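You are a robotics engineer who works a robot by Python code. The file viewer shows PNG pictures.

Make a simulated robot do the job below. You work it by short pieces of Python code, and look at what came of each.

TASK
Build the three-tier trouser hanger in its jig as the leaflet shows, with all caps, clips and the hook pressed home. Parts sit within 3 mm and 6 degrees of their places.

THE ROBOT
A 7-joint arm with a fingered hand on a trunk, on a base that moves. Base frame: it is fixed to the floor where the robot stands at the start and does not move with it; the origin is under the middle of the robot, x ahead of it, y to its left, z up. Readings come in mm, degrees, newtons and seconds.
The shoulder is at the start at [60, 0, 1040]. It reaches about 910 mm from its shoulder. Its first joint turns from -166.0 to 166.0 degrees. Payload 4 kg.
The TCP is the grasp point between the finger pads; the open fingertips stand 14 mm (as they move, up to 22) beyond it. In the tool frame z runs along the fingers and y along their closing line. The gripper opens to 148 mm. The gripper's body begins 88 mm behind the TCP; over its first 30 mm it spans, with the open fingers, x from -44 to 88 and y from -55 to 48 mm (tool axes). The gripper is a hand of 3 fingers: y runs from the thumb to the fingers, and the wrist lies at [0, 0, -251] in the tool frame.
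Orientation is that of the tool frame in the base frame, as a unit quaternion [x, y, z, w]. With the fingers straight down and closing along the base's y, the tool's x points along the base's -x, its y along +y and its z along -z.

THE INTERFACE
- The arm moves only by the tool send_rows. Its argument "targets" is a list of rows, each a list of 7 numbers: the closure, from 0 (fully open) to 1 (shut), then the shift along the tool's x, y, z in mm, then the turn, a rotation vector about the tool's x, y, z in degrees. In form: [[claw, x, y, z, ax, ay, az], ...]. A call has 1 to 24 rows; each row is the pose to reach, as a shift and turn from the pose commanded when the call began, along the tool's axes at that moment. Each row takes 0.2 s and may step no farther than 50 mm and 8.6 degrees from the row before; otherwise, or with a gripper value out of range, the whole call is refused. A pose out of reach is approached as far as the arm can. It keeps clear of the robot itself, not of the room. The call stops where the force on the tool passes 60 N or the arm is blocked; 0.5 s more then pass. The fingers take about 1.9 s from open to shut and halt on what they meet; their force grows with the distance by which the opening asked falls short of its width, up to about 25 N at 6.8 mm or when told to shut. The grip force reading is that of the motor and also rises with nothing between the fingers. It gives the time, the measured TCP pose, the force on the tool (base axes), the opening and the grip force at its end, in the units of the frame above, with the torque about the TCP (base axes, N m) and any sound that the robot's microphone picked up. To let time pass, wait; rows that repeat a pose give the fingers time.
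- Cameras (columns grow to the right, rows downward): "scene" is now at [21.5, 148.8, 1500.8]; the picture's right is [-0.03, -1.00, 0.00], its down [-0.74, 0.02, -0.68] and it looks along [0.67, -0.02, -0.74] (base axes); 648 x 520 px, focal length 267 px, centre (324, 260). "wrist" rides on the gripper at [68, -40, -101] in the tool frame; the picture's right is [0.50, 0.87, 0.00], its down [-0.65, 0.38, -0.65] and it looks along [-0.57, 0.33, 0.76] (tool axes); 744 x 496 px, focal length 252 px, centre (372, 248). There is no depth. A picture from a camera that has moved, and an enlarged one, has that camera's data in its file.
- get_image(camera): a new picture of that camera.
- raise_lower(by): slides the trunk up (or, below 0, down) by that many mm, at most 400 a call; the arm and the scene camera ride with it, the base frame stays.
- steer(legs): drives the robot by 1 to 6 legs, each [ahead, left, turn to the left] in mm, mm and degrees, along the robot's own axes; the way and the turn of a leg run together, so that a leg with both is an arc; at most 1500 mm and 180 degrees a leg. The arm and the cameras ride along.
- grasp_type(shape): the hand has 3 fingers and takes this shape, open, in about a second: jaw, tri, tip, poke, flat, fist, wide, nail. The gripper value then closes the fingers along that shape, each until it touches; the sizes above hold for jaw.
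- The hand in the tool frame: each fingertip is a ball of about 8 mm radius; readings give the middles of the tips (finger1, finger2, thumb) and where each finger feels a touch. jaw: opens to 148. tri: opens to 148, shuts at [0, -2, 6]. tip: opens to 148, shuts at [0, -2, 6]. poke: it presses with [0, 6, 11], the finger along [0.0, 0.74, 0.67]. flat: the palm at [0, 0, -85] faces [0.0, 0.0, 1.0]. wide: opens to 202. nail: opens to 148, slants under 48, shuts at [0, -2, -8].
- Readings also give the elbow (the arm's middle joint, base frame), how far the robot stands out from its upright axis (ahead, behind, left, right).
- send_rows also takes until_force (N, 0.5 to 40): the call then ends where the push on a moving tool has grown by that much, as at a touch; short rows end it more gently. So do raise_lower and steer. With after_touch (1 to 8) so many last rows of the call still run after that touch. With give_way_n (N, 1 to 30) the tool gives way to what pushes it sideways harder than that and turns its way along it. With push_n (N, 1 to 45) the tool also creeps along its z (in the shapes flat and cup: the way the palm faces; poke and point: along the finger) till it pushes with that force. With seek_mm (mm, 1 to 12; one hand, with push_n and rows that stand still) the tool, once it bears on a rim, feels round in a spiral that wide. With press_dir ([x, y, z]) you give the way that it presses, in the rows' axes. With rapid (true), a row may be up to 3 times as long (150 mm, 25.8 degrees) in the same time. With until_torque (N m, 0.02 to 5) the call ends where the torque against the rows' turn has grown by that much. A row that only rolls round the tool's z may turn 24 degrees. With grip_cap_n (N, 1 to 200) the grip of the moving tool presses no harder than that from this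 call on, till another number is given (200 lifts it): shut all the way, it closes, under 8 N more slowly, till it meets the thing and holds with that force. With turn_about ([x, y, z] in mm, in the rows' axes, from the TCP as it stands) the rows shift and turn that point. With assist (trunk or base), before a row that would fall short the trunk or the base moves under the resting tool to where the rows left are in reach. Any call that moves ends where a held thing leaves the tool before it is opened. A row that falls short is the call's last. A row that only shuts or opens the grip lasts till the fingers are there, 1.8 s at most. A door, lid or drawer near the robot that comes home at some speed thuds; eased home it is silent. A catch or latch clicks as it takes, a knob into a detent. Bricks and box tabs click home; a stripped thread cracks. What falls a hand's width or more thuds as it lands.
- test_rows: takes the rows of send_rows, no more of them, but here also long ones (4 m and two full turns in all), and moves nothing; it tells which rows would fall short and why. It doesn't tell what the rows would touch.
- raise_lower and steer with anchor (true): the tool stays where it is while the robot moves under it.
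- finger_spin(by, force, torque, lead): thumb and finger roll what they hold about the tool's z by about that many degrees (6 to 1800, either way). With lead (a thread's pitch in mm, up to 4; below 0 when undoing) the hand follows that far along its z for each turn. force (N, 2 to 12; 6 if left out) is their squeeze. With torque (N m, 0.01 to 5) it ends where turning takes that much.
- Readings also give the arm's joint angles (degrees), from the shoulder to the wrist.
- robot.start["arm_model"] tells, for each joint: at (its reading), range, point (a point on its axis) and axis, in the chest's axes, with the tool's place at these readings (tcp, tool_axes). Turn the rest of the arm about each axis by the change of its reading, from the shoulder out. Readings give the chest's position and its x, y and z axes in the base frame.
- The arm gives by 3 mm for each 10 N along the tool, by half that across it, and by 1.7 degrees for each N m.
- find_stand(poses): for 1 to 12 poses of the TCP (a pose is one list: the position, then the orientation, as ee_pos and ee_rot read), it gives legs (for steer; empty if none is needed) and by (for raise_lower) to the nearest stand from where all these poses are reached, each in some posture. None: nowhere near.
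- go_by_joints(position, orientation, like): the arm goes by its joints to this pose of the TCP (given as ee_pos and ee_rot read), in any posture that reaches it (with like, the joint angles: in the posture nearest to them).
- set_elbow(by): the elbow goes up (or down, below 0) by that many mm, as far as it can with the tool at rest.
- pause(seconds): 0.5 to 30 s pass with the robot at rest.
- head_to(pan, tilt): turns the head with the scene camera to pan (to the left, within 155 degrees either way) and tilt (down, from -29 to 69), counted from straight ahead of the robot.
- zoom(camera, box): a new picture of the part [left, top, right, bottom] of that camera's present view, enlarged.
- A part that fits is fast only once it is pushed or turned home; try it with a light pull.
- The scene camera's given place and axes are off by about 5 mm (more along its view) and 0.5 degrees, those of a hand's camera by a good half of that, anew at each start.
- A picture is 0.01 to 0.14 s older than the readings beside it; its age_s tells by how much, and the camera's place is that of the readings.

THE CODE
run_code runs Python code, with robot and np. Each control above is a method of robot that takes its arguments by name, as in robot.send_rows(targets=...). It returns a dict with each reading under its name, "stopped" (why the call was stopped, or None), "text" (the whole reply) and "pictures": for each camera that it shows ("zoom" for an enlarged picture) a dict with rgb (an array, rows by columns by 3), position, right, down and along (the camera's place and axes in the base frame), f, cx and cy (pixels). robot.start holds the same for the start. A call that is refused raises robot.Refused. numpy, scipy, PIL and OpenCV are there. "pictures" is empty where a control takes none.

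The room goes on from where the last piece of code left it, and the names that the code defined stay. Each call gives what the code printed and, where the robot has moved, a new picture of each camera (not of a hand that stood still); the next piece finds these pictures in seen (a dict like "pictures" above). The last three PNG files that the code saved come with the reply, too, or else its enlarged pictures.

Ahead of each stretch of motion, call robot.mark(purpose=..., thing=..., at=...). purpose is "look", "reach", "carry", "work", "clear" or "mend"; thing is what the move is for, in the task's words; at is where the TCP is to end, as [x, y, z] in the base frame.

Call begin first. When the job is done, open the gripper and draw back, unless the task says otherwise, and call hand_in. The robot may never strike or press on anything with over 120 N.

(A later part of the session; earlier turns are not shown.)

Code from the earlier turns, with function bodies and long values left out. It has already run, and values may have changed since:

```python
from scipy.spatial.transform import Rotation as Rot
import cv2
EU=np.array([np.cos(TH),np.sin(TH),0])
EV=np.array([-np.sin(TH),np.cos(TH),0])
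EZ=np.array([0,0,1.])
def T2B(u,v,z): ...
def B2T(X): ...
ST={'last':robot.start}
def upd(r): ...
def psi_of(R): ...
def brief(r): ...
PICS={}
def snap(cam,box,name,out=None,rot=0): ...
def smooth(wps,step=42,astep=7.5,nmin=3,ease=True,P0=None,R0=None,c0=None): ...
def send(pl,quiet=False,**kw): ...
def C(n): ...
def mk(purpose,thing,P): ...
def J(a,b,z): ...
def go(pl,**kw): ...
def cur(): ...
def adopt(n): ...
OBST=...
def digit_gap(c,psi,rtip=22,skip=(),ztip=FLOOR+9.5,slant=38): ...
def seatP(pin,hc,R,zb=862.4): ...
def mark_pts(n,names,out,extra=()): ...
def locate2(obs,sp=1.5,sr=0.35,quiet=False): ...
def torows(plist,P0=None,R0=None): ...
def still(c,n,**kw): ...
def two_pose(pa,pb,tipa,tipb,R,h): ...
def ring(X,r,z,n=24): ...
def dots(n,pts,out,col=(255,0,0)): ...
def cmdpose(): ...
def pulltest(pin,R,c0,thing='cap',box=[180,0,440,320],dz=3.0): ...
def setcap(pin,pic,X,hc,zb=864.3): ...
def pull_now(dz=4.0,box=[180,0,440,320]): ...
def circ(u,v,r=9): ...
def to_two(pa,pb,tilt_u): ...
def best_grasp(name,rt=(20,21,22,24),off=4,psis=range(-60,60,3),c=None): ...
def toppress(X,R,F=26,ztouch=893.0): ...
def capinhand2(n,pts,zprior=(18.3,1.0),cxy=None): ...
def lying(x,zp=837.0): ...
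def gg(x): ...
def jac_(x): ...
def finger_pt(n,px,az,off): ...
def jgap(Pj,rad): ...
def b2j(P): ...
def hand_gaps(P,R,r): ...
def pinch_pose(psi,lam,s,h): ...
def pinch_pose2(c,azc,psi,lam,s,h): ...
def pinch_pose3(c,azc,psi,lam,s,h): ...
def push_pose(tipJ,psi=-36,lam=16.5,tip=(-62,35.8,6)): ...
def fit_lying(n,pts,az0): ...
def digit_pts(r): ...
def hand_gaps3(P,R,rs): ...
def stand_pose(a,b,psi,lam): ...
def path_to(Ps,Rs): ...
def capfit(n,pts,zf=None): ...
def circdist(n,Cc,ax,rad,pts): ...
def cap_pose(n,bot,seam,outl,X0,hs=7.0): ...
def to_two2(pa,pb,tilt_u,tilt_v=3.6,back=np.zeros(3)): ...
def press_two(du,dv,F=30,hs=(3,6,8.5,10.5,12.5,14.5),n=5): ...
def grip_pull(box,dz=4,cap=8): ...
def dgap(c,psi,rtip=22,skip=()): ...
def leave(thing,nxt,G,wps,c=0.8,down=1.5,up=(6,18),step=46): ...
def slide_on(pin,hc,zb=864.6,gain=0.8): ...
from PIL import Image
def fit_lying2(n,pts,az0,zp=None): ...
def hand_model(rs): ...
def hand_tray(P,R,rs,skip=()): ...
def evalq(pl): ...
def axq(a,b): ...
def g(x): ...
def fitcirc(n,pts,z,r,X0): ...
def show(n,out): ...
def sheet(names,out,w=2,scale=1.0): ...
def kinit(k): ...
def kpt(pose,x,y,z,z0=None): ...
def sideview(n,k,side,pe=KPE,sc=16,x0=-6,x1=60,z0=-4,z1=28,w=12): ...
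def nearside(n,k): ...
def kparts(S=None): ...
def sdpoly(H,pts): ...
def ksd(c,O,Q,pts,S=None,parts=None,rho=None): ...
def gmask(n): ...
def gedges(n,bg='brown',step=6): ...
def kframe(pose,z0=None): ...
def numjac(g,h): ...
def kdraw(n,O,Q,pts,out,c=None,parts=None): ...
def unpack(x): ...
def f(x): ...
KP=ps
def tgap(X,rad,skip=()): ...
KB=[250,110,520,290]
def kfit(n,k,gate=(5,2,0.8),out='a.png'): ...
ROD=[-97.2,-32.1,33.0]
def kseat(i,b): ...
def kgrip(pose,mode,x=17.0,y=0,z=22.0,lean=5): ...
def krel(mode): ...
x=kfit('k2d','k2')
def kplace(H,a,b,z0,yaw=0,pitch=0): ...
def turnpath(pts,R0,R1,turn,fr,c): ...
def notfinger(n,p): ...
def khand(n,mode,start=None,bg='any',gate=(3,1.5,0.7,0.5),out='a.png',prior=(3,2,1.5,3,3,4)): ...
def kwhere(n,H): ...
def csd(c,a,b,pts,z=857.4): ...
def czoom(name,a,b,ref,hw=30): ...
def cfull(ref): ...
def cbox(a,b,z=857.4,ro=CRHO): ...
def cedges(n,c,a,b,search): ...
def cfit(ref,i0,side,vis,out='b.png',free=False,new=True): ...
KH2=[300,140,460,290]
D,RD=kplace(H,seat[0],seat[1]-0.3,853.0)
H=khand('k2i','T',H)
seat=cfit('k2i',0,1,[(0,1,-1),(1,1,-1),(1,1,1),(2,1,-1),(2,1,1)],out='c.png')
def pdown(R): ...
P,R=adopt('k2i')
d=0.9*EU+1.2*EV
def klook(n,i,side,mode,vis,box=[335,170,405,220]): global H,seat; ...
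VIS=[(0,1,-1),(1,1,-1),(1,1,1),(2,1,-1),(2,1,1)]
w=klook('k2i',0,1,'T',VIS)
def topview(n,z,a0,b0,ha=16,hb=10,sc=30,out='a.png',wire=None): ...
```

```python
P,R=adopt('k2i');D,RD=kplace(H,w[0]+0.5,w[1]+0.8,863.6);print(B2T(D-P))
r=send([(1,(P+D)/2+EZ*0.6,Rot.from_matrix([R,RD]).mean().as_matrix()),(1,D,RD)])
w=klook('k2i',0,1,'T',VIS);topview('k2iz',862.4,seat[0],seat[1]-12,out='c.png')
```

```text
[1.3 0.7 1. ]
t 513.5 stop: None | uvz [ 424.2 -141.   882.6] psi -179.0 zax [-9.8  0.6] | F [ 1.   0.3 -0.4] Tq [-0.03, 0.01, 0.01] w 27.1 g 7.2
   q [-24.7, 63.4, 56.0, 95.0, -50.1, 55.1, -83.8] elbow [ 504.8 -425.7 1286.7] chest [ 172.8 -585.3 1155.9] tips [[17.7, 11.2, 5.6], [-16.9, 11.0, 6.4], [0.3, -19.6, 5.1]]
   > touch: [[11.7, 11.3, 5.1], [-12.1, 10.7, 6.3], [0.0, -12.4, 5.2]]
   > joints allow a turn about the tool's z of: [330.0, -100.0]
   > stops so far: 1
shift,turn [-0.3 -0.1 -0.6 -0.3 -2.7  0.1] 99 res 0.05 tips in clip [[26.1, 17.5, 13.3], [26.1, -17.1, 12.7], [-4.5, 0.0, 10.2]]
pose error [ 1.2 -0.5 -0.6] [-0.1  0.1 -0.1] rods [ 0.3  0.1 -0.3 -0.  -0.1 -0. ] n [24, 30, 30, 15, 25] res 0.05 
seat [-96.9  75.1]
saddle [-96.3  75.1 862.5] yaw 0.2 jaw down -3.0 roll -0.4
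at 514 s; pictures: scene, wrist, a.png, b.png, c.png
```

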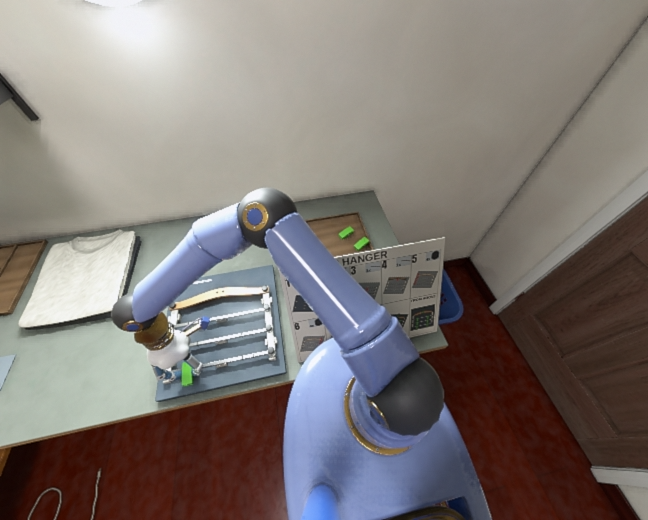

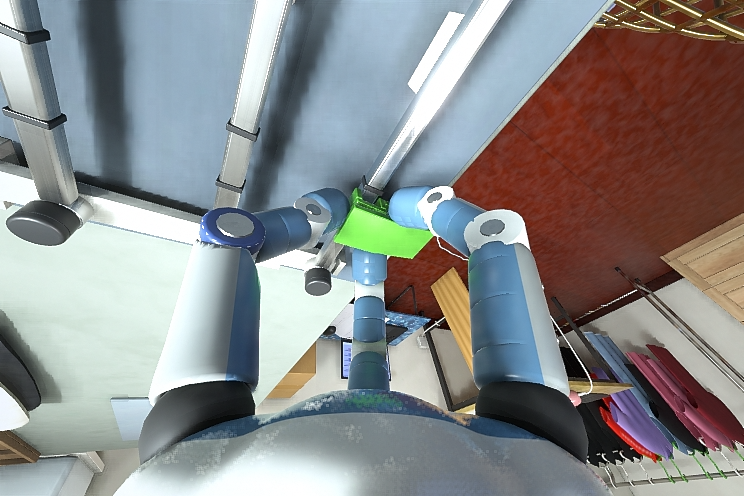

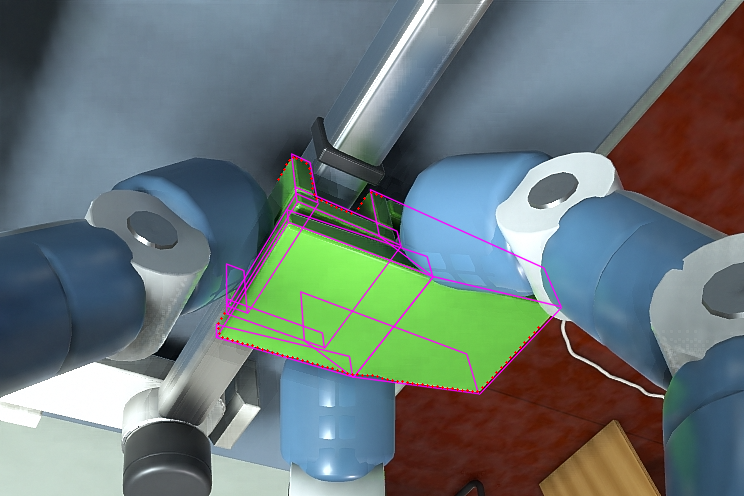

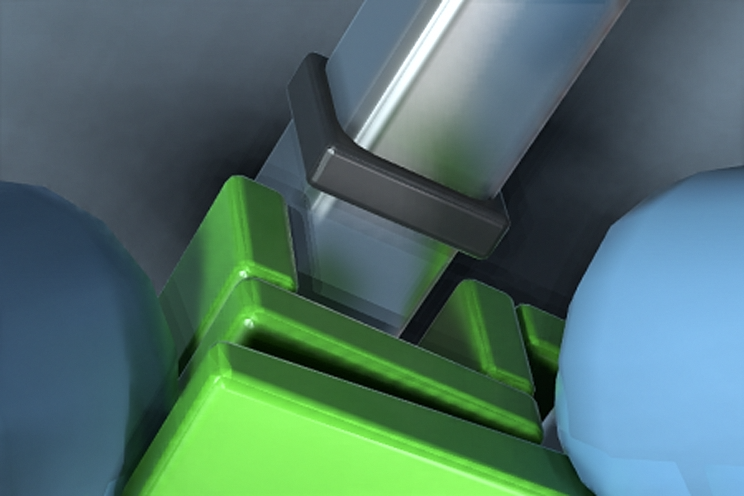

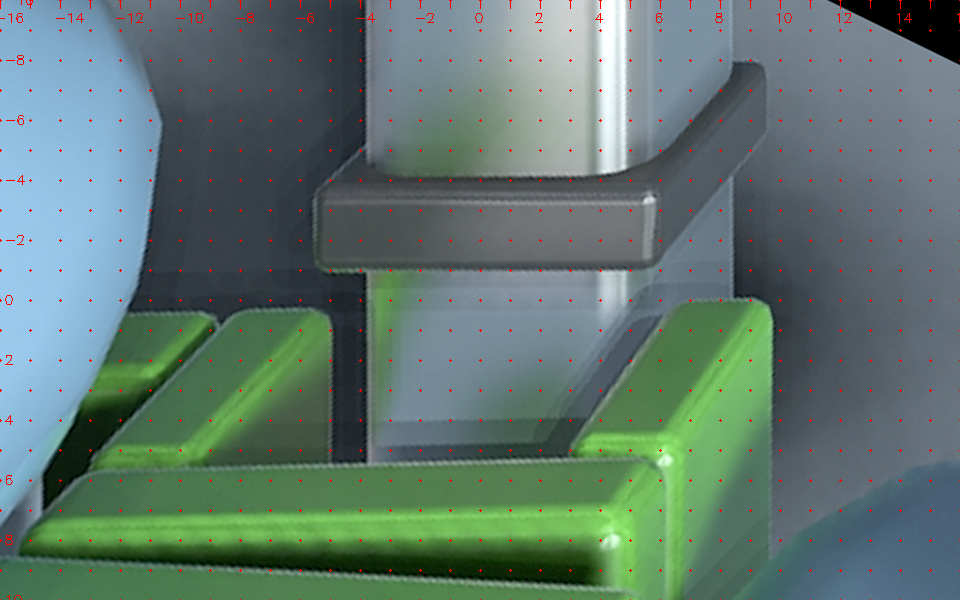

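```python
P,R=adopt('k2i')
pl=[]
for z0,pt in ((861.3,-3),(860,-3),(858.5,-2.3),(857,-1.5),(855.5,-0.7),(854,0),(852.5,0),(851,0)):
    D,RD=kplace(H,w[0]-0.4,w[1],z0,pitch=pt,yaw=0.1);pl.append((1,D,R if pt==-3 else RD))
print(B2T(pl[0][1]-P),B2T(pl[1][1]-P))
pl[0]=(1,P-EZ*1.2-EU*0.3,R);pl[1]=(1,P-EZ*2.5-EU*0.4,R)
r=send(pl,until_force=3.5)
w=klook('k2i',0,1,'T',VIS)
```

```text
[-0.4  0.2 -1.2] [-0.4  0.2 -2.5]
t 515.8 stop: stopped in row 8: the force on the tool changed by as much as was asked; the commanded pose now lies on the row's line, as far along as the tool got | uvz [ 423.4 -140.5  873.9] psi -179.1 zax [-6.8 -0. ] | F [-0.4 -0.8 -0.9] Tq [-0.03, 0.04, 0.02] w 27.7 g 6.8
   q [-27.3, 62.6, 53.7, 95.9, -52.5, 53.7, -80.5] elbow [ 493.7 -417.9 1292.1] chest [ 172.8 -585.2 1155.9] tips [[18.1, 10.0, 4.6], [-16.8, 10.3, 6.5], [0.3, -19.6, 5.1]]
   > touch: [[12.7, 10.0, 4.6], [-12.1, 9.1, 6.1], [-0.5, -13.5, 5.3]]
   > joints allow a turn about the tool's z of: [330.0, -100.0]
   > heard: snap
   > stops so far: 1
   > stopped in row 8: the force on the tool changed by as much as was asked; the commanded pose now lies on the row's line, as far along as the tool got
shift,turn [-0.2 -0.1 -0.   0.  -0.2 -0.2] 96 res 0.03 tips in clip [[25.0, 18.0, 14.2], [25.7, -16.9, 12.5], [-4.3, 0.1, 10.3]]
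pose error [ 0.3 -0.7 -0.1] [-0. -0.  0.] rods [ 0.2  0.7 -0.1 -0.3 -0.1 -0.3] n [19, 30, 29, 11, 16] res 0.06 
seat [-97.   75.7]
saddle [-96.8  75.4 853.6] yaw -0.0 jaw down -0.0 roll 0.1
at 516 s; pictures: scene, wrist, a.png, c.png, b.png
```

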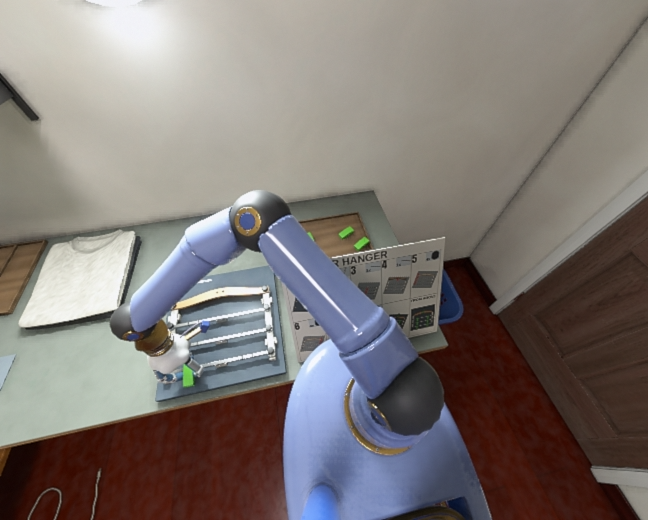

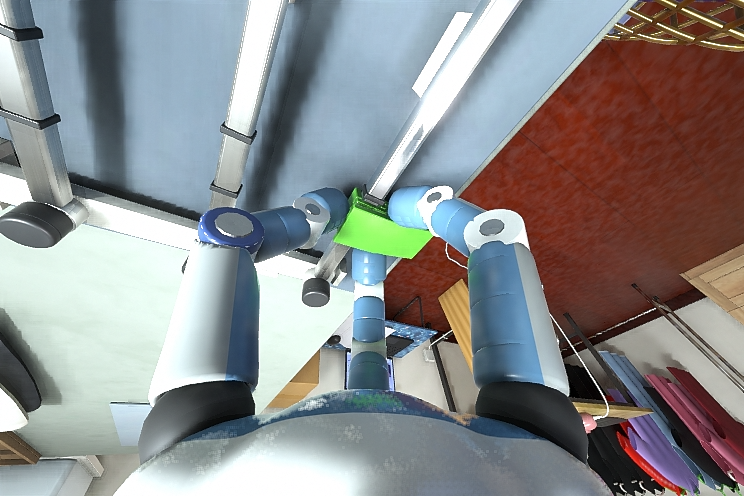

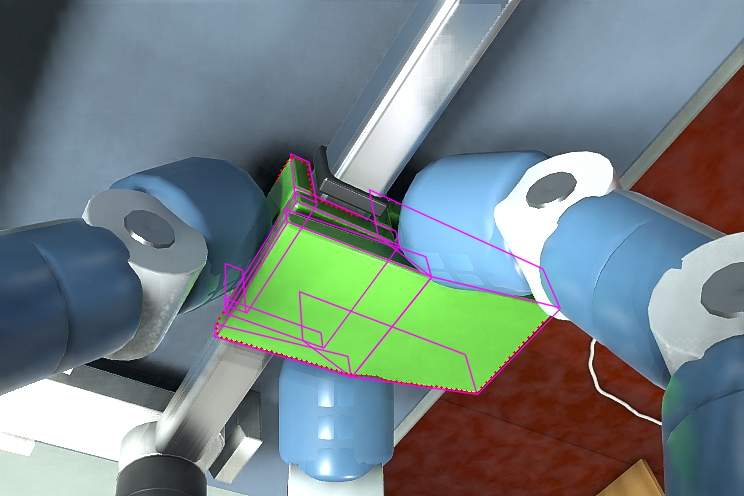

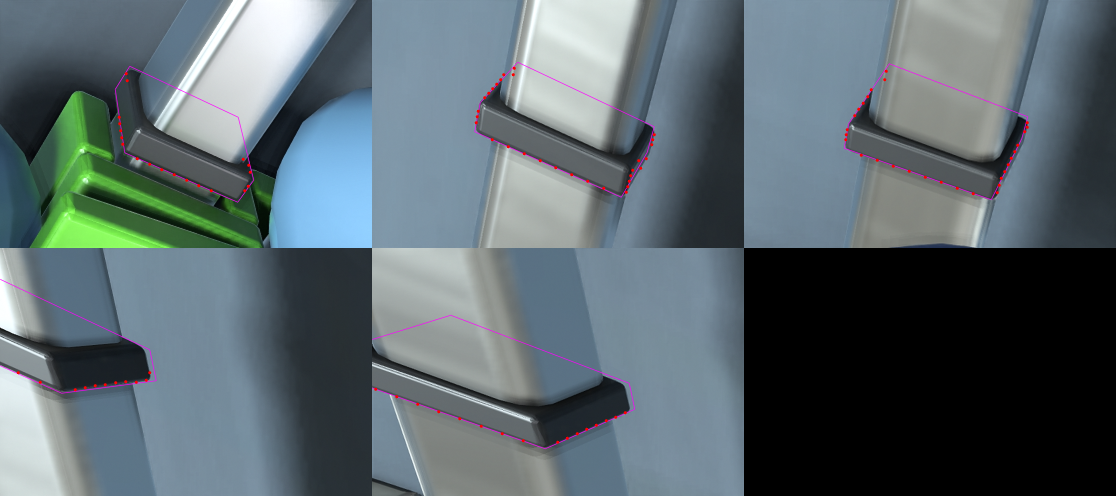

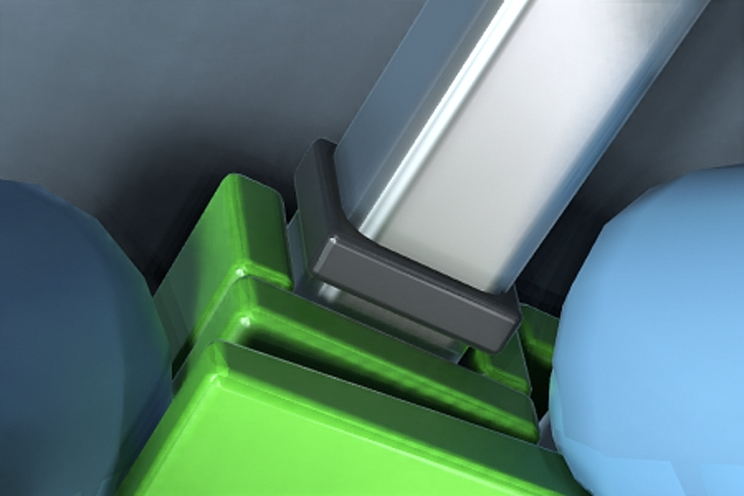

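```python
P,R=cur();mk('work','clip',P-EZ*1)
r=still(1,4,grip_cap_n=16,push_n=10,press_dir=pdown(R))
VIS=[(0,1,-1),(1,1,-1),(1,1,1),(2,1,1)]
w=klook('k2k',0,1,'T',VIS)
```

```text
t 516.8 stop: None | uvz [ 423.1 -141.8  872.4] psi -179.0 zax [-6.7  0. ] | F [ 0.7 -0.7  8.9] Tq [-0.03, -0.0, 0.02] w 26.7 g 15.6
   q [-27.4, 62.7, 53.5, 95.9, -52.6, 53.4, -80.5] elbow [ 494.7 -412.3 1289.3] chest [ 173.2 -585.4 1156.9] tips [[16.8, 10.5, 5.4], [-17.0, 9.2, 4.5], [-0.2, -18.1, 5.0]]
   > mean force: [0.25, -0.15, 5.74]
   > touch: [[11.9, 10.2, 4.6], [-11.5, 9.6, 5.6], [0.2, -13.0, 4.8]]
   > joints allow a turn about the tool's z of: [330.0, -100.0]
   > stops so far: 1
shift,turn [ 0.9 -0.   1.5  0.   0.4  0.3] 94 res 0.03 tips in clip [[24.7, 16.7, 12.0], [23.3, -17.1, 12.9], [-3.7, -0.3, 8.9]]
pose error [1.5 0.9 0.4] [ 0.  0. -0.] rods [-0.1  0.1 -0.1 -0.3  0.1  0.1] n [16, 30, 28, 17] res 0.05 
seat [-97.3  75.1]
saddle [-97.5  75.2 852.9] yaw 0.2 jaw down 0.4 roll 0.2
at 517 s; pictures: scene, wrist, a.png, c.png, b.png
```

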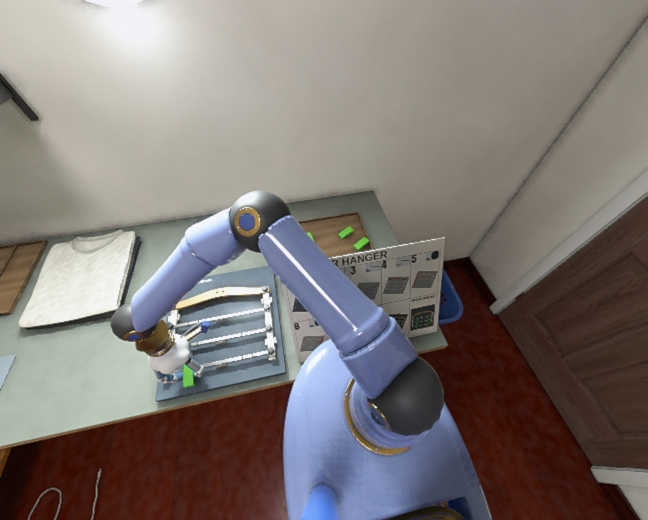

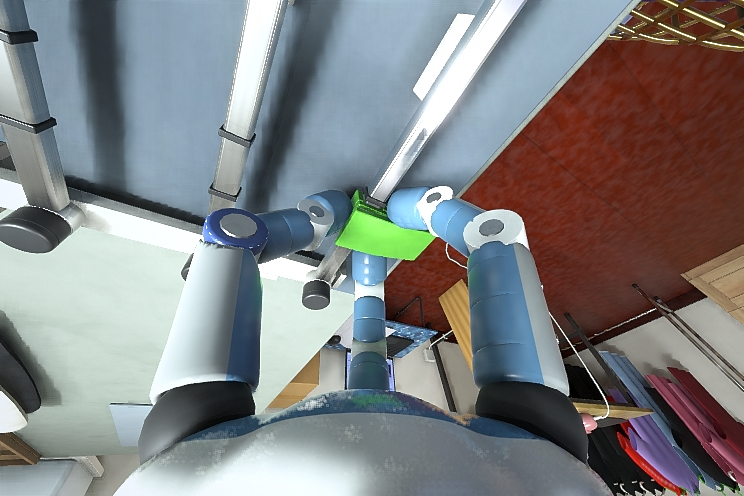

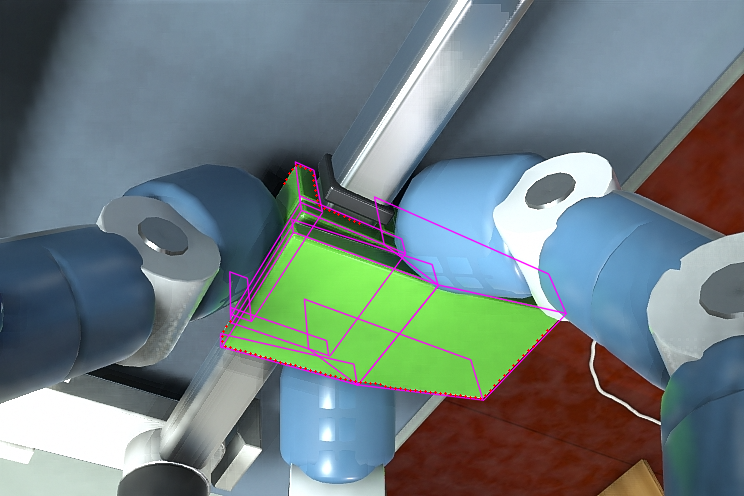

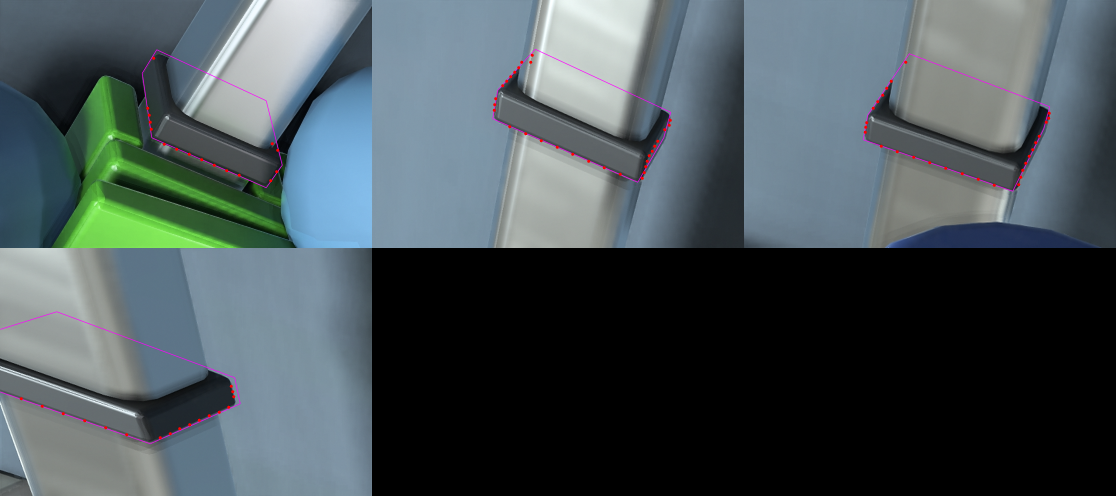

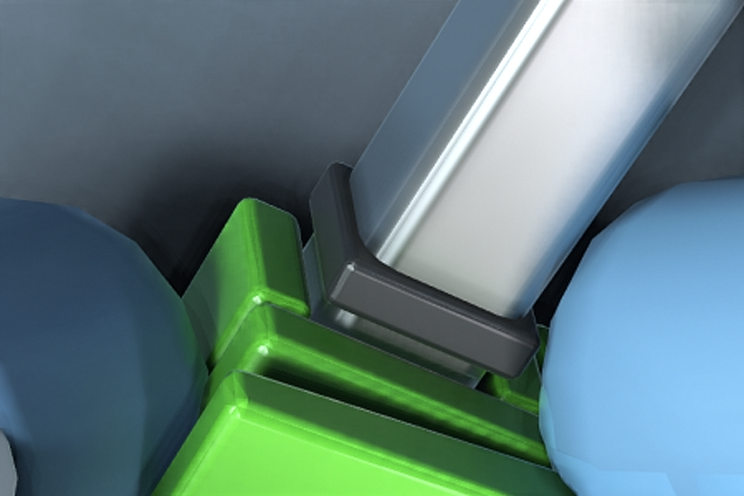

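```python
def kpull(dz=4.0,box=[250,60,490,240]):
    snap('wrist',box,'pl0');P,R=cur()
    r=send([(1,P+EZ*0.5,R),(1,P+EZ*(dz*0.7),R)]+[(1,P+EZ*dz,R)]*2)
    snap('wrist',box,'pl1');sheet(['pl0','pl1'],'a.png');ST['pull0']=P;return r
r=kpull()
```

```text
t 517.7 stop: None | uvz [ 423.4 -141.7  875.4] psi -179.1 zax [-6.8 -0. ] | F [0.  0.  0.5] Tq [0.02, -0.02, -0.01] w 26.3 g 16.4
   q [-27.2, 62.3, 53.8, 96.0, -52.3, 53.8, -80.6] elbow [ 493.8 -414.9 1294. ] chest [ 172.6 -585.4 1157.5] tips [[16.8, 10.5, 5.4], [-17.0, 9.2, 4.5], [-0.2, -18.1, 5.0]]
   > touch: [[11.6, 9.9, 5.7], [-11.4, 10.0, 5.5], [-0.3, -13.2, 4.6]]
   > joints allow a turn about the tool's z of: [330.0, -100.0]
   > stops so far: 1
at 518 s; pictures: scene, wrist, a.png
```

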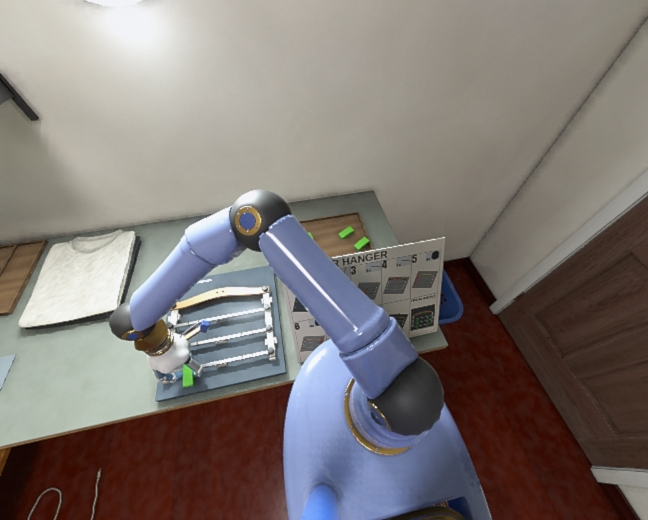

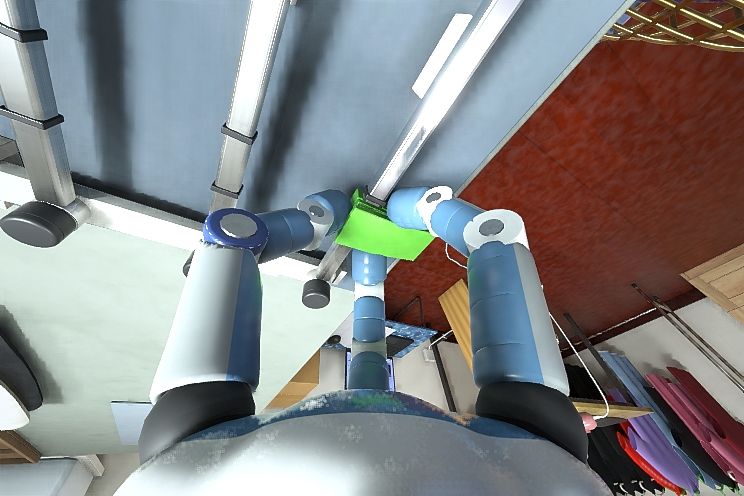

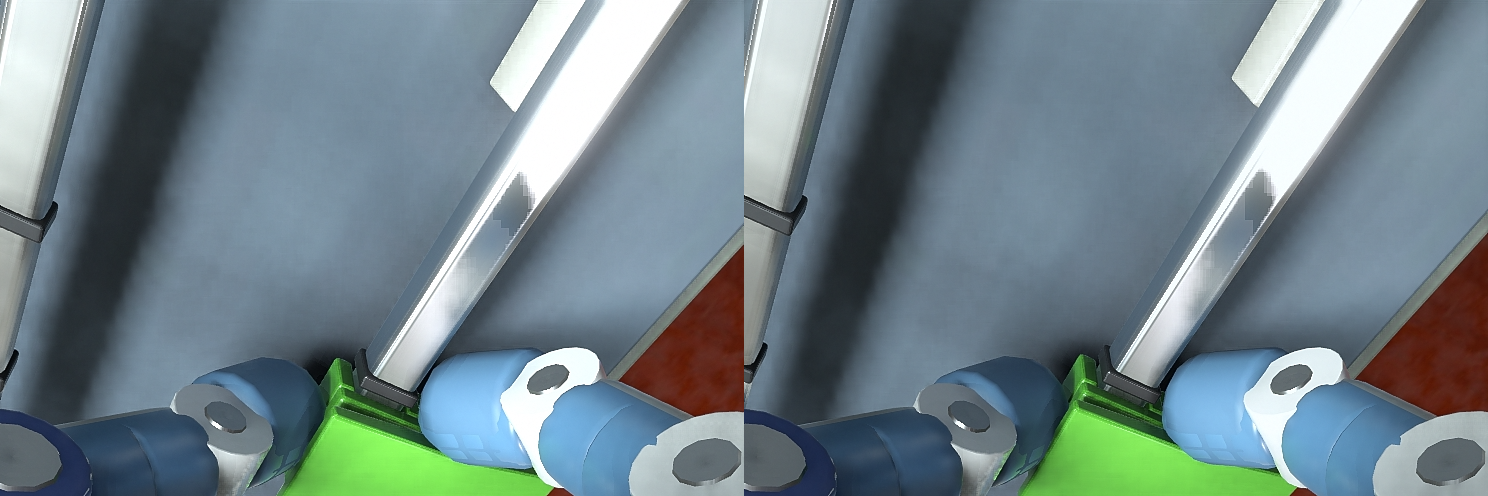

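```python
def dpsi(R0,R1,near):
    d=psi_of(R1)-psi_of(R0);return d+360*np.round((near-d)/360)
def knext(k,mode,via,fr,near,down=1.5,c=0.73,hover=24,G=None,RG=None,name=None,fit=True):
    global x
    P,R=cur()
    if G is None: G,RG=kgrip(KP[k],mode)
    wps=turnpath(via+[G+EZ*hover],R,RG,dpsi(R,RG,near),fr+[1],c)
    r=leave('clip','clip',G,wps,c=c,down=down,up=(7,22),step=46)
    if fit: snap('wrist',KB,k+'a');x=kfit(k+'a',k)
    return r
snap('wrist',[335,170,405,220],'k2m','b.png')
del OBST['k2']
r=knext('k4','T',[T2B(480,-190,914),T2B(665,-365,915),T2B(800,-610,892)],[0.1,0.5,0.92],-66)
```

```text
rows 20 leaf gaps [73. 64. 80. 74. 93.] end swivel -40 end q [  29.   72.   43.   57.  -40.   66. -106.] margins [135.  46.  91.  46. 112.  49.  66.] OK
rows 17 leaf gaps [73. 63. 80. 74. 93.] end swivel -40 end q [  29.   72.   43.   57.  -40.   66. -106.] margins [135.  46.  91.  45. 114.  49.  66.] OK
t 524.2 stop: None | uvz [ 827.7 -678.   868.1] psi 113.6 zax [-2.1  4.9] | F [0.1 0.3 0.2] Tq [-0.02, -0.03, 0.04] w 40.0 g 0.0
   q [29.2, 72.3, 42.1, 56.9, -39.5, 66.1, -106.4] elbow [ 531.1 -722.3 1232.8] chest [ 172.4 -585.7 1157. ] tips [[23.9, 14.0, 6.4], [-23.9, 13.0, 5.5], [-0.5, -27.9, 5.6]]
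   > joints allow a turn about the tool's z of: [310.0, -70.0]
   > stops so far: 1
   swivel -40 leaf gaps [ 73.  63. 237. 234. 262.]
k4 was [ 834.6 -690.8  113.6] now [ 834.  -690.7  113.9] 53 res 0.0351660076182253
at 524 s; pictures: scene, wrist, b.png, a.png
```

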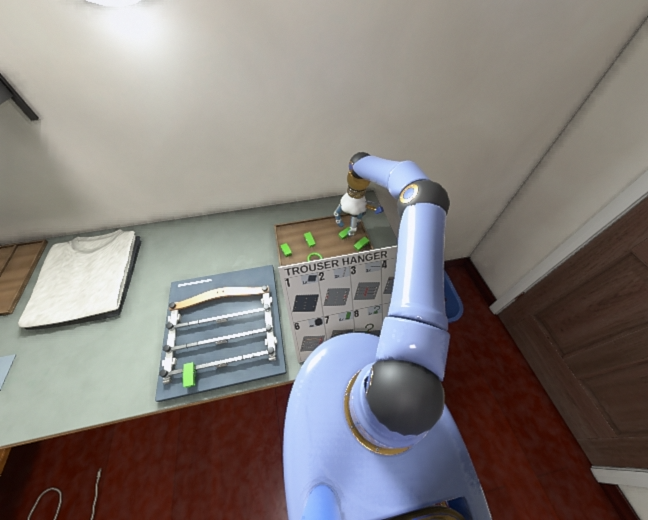

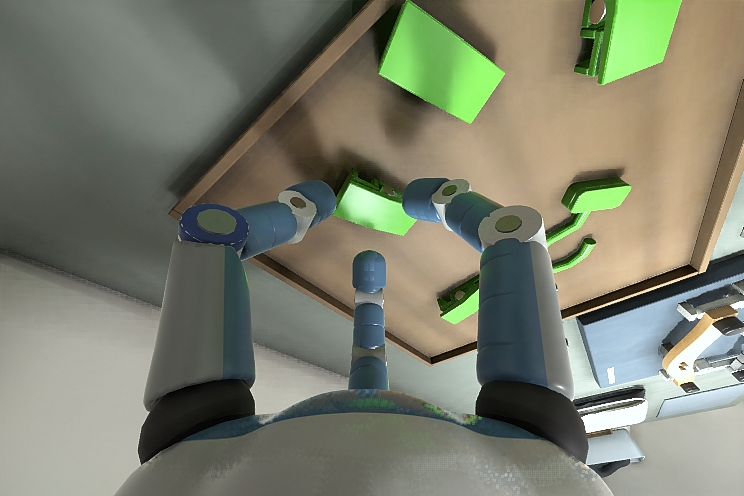

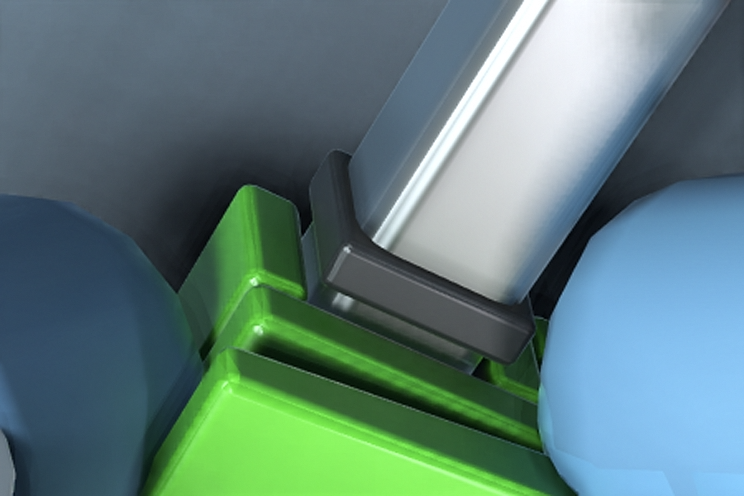

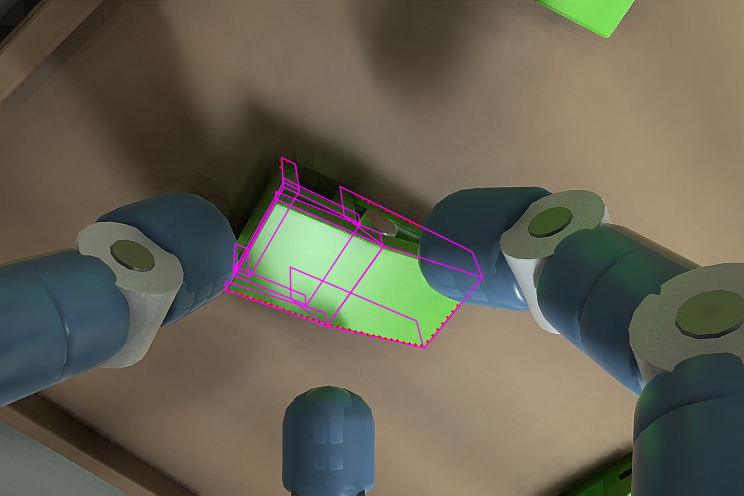

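```python
snap('wrist',[540,160,660,240],'hook_v6');snap('wrist',[340,0,540,135],'k5_v5');snap('wrist',[540,0,720,120],'k6_v5')
def kpick(k,mode,c=0.73,lift=(4,14)):
    global H
    adopt(k+'a');G,RG=kgrip(x,mode,x=17.5);mk('reach','clip',G)
    P,R=cur();h0=P[2]-G[2]
    r=send([(c,G+EZ*h,RG) for h in (17,10,4.5,1.5,0) if h<h0-1],until_force=3,quiet=True)
    if cur()[0][2]>G[2]+2.5: brief(r);print('stopped high');return False
    r=still(1,2,grip_cap_n=7)
    if r['grasp_force']<4.5: r=upd(robot.pause(seconds=0.6));brief(r)
    snap('wrist',KH2,k+'e');H=khand(k+'e',mode);return True
ok=kpick('k4','T')
```

```text
t 526.9 stop: None | uvz [ 827.7 -673.5  844.6] psi 113.4 zax [-1.9  4.8] | F [ 0.1 -0.4  1.3] Tq [-0.01, -0.01, 0.0] w 26.6 g 6.5
   q [28.5, 74.4, 41.2, 56.5, -40.0, 64.1, -106.1] elbow [ 534.3 -722.6 1219.5] chest [ 173.2 -585.2 1155.2] tips [[17.8, 10.2, 6.1], [-18.3, 10.7, 5.4], [0.0, -20.2, 4.3]]
   > mean force: [0.09, -0.3, 0.11]
   > touch: [[11.7, 9.4, 5.3], [-12.3, 9.8, 6.9], [-0.2, -14.8, 5.1]]
   > joints allow a turn about the tool's z of: [310.0, -70.0]
   > stops so far: 1
shift,turn [ 0.6  0.2  1.7  0.  -0.1 -0.2] 84 res 0.03 tips in clip [[26.6, 17.6, 12.4], [27.1, -18.5, 13.2], [-3.8, -0.3, 11.6]]
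at 527 s; pictures: scene, wrist, a.png
```

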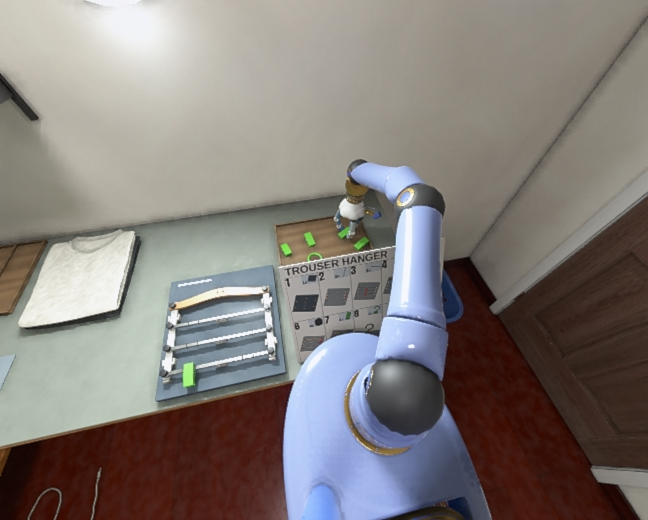

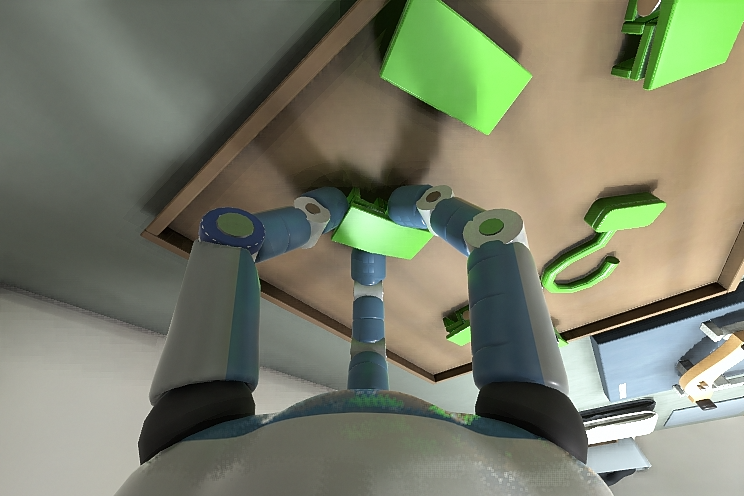

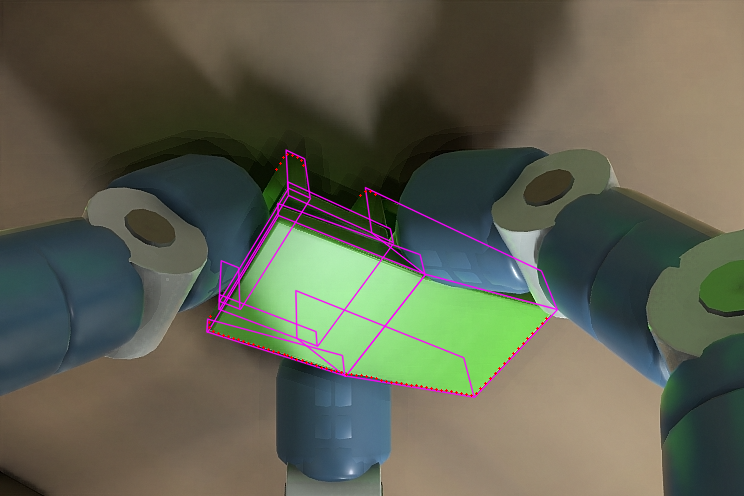

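```python
snap('wrist',[570,175,690,255],'hook_v7')
def kcarry(k,i,side,via,fr,near,mode,vis):
    global H,seat,w
    P,R=cur();D,RD=kplace(H,ROD[i],75*side,853.1,pitch=-0.8)
    pre=[(1,P+EZ*h,R) for h in (4,14)]
    wps=turnpath(via+[D+EZ*18],R,RD,dpsi(R,RD,near),fr+[1],1)
    pl=pre+smooth(wps,step=38,astep=8.2,P0=pre[-1][1],R0=R,c0=1)
    mk('carry','clip',D);r=go(pl)
    snap('wrist',KH2,k+'f');H=khand(k+'f',mode,H)
    seat=cfit(k+'f',i,side,vis);print('seat',seat);w=kwhere(k+'f',H)
del OBST['k4']
VIS=[(1,1,-1),(2,1,-1),(2,1,1),(0,1,-1)]
kcarry('k4',1,1,[T2B(805,-625,892),T2B(675,-375,915),T2B(540,-185,914)],[0.08,0.5,0.9],67,'T',VIS)
```

```text
rows 22 leaf gaps [ 62.  52.  90.  99. 105.] end swivel -46 end q [-24.  63.  54.  88. -50.  59. -90.] margins [135.  44.  93.  52. 114.  50.  66.] OK
t 531.8 stop: None | uvz [ 485.1 -142.3  889.4] psi -179.0 zax [-5.9 -0.2] | F [ 0.1 -0.5 -0.3] Tq [-0.02, 0.03, 0.02] w 26.3 g 7.0
   q [-23.8, 63.2, 54.1, 88.6, -50.5, 59.1, -89.8] elbow [ 504.4 -433.3 1289.6] chest [ 173.1 -585.1 1154.9] tips [[18.0, 10.9, 5.8], [-16.7, 11.1, 6.6], [0.0, -20.2, 4.3]]
   > touch: [[12.1, 11.4, 5.7], [-12.3, 11.5, 6.0], [0.4, -13.7, 4.5]]
   > joints allow a turn about the tool's z of: [330.0, -90.0]
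   > stops so far: 1
   swivel -46 leaf gaps [126. 110. 224. 180. 206.]
shift,turn [ 0.8 -0.2 -0.1 -0.2  1.7  0.2] 88 res 0.07 tips in clip [[26.4, 18.0, 13.2], [26.8, -16.7, 12.4], [-4.6, 0.0, 11.1]]
pose error [ 1.8  1.  -0.9] [-0.  0. -0.] rods [-0.   0.  -0.2 -0.2  0.1  0.1] n [25, 30, 29, 0] res 0.07 
seat [-32.3  74.8]
saddle [-33.   73.2 869.9] yaw 0.3 jaw down 0.8 roll -0.0
at 532 s; pictures: scene, wrist, a.png, b.png
```

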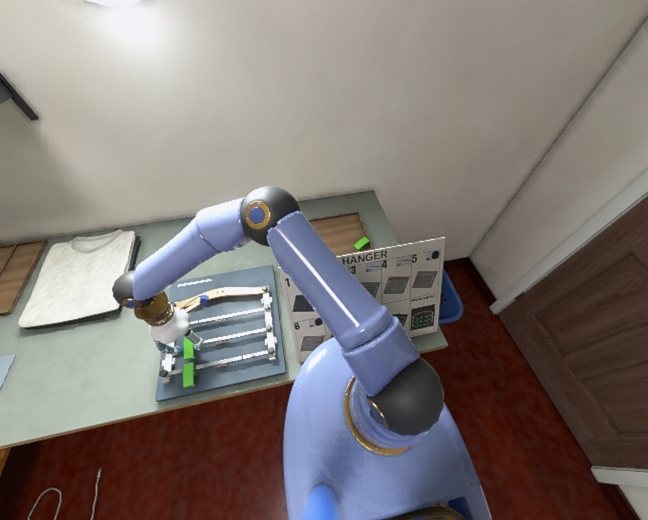

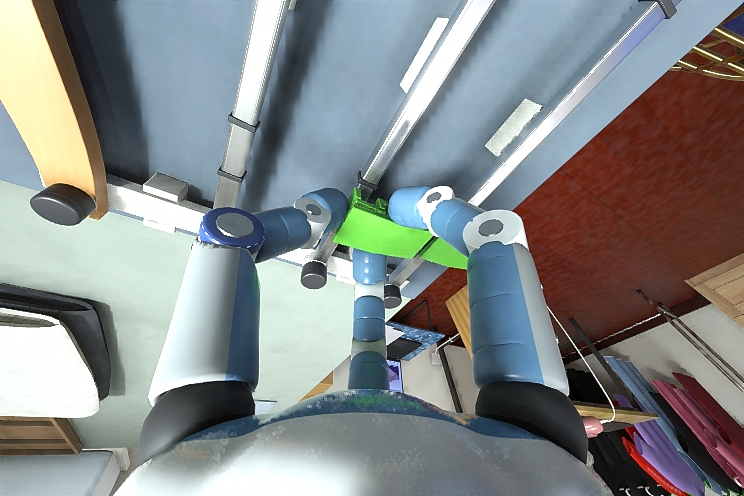

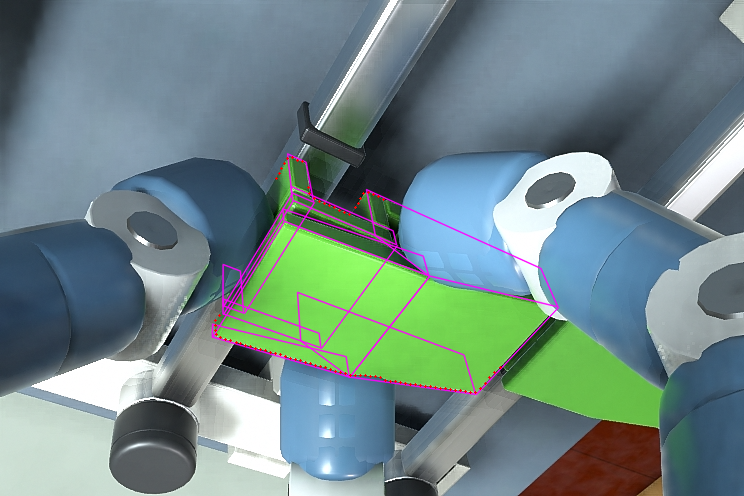

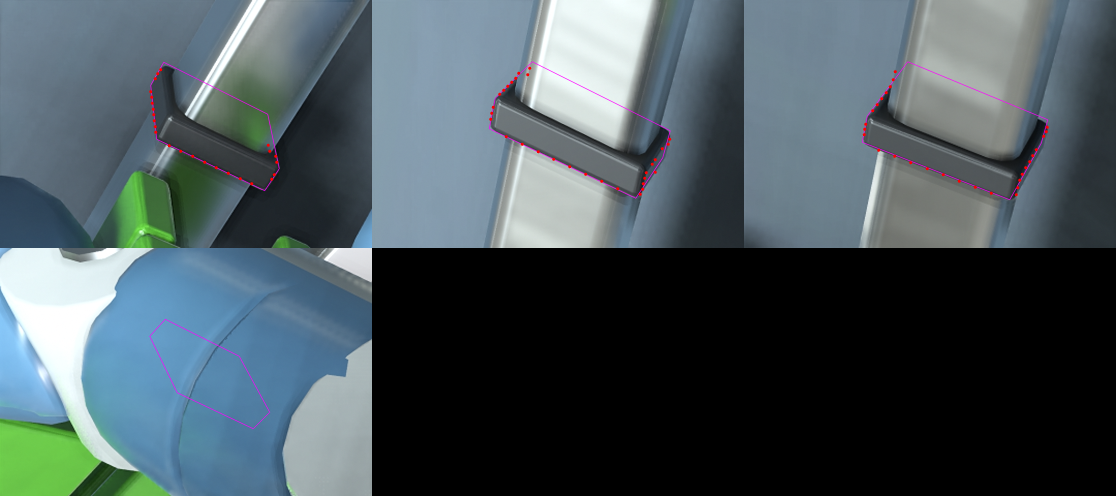

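```python
VIS=[(1,1,-1),(2,1,-1),(2,1,1)]
def kaim(pic,k,i,side,mode,vis,z0=863.8,db=-0.15,gain=1.0):
    global w
    P,R=adopt(pic);T=P+(J(seat[0],seat[1]+db,z0)-J(*w))*[gain,gain,1];h=P[2]-T[2]
    r=send([(1,T+EZ*a,R) for a in (2.5,0.6) if a<h-1]+[(1,T,R)],until_force=3)
    w=klook(k+'i',i,side,mode,vis);topview(k+'iz',862.4,seat[0],seat[1]+(-12 if mode=='T' else 12),out='c.png');print('off',(w[:2]-seat).round(2).tolist())
kaim('k4f','k4',1,1,'T',VIS)
```

```text
t 532.7 stop: None | uvz [ 487.3 -140.6  883.8] psi -179.0 zax [-5.8 -0.1] | F [-0.7 -1.2 -0.9] Tq [-0.01, -0.01, 0.02] w 26.3 g 7.0
   q [-24.2, 63.9, 53.6, 87.9, -50.7, 58.8, -90.0] elbow [ 505.2 -428.8 1285.8] chest [ 173.1 -584.9 1154.9] tips [[18.0, 10.9, 5.8], [-16.7, 11.1, 6.6], [0.0, -20.2, 4.3]]
   > touch: [[11.8, 10.6, 6.2], [-11.9, 10.7, 5.4], [0.1, -13.6, 5.0]]
   > joints allow a turn about the tool's z of: [330.0, -90.0]
   > stops so far: 1
shift,turn [-0.1  0.1  0.2  0.3 -0.2  0. ] 93 res 0.06 tips in clip [[26.5, 17.9, 12.9], [26.8, -16.8, 12.3], [-4.6, -0.1, 11.0]]
pose error [0.8 0.8 0.5] [ 0.   0.  -0.1] rods [-0.   0.  -0.1 -0.2  0.1  0. ] n [25, 30, 29] res 0.07 
seat [-32.2  74.8]
saddle [-31.7  75.  864.2] yaw 0.3 jaw down 0.5 roll 0.4
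off [0.54, 0.14]
at 533 s; pictures: scene, wrist, a.png, b.png, c.png
```

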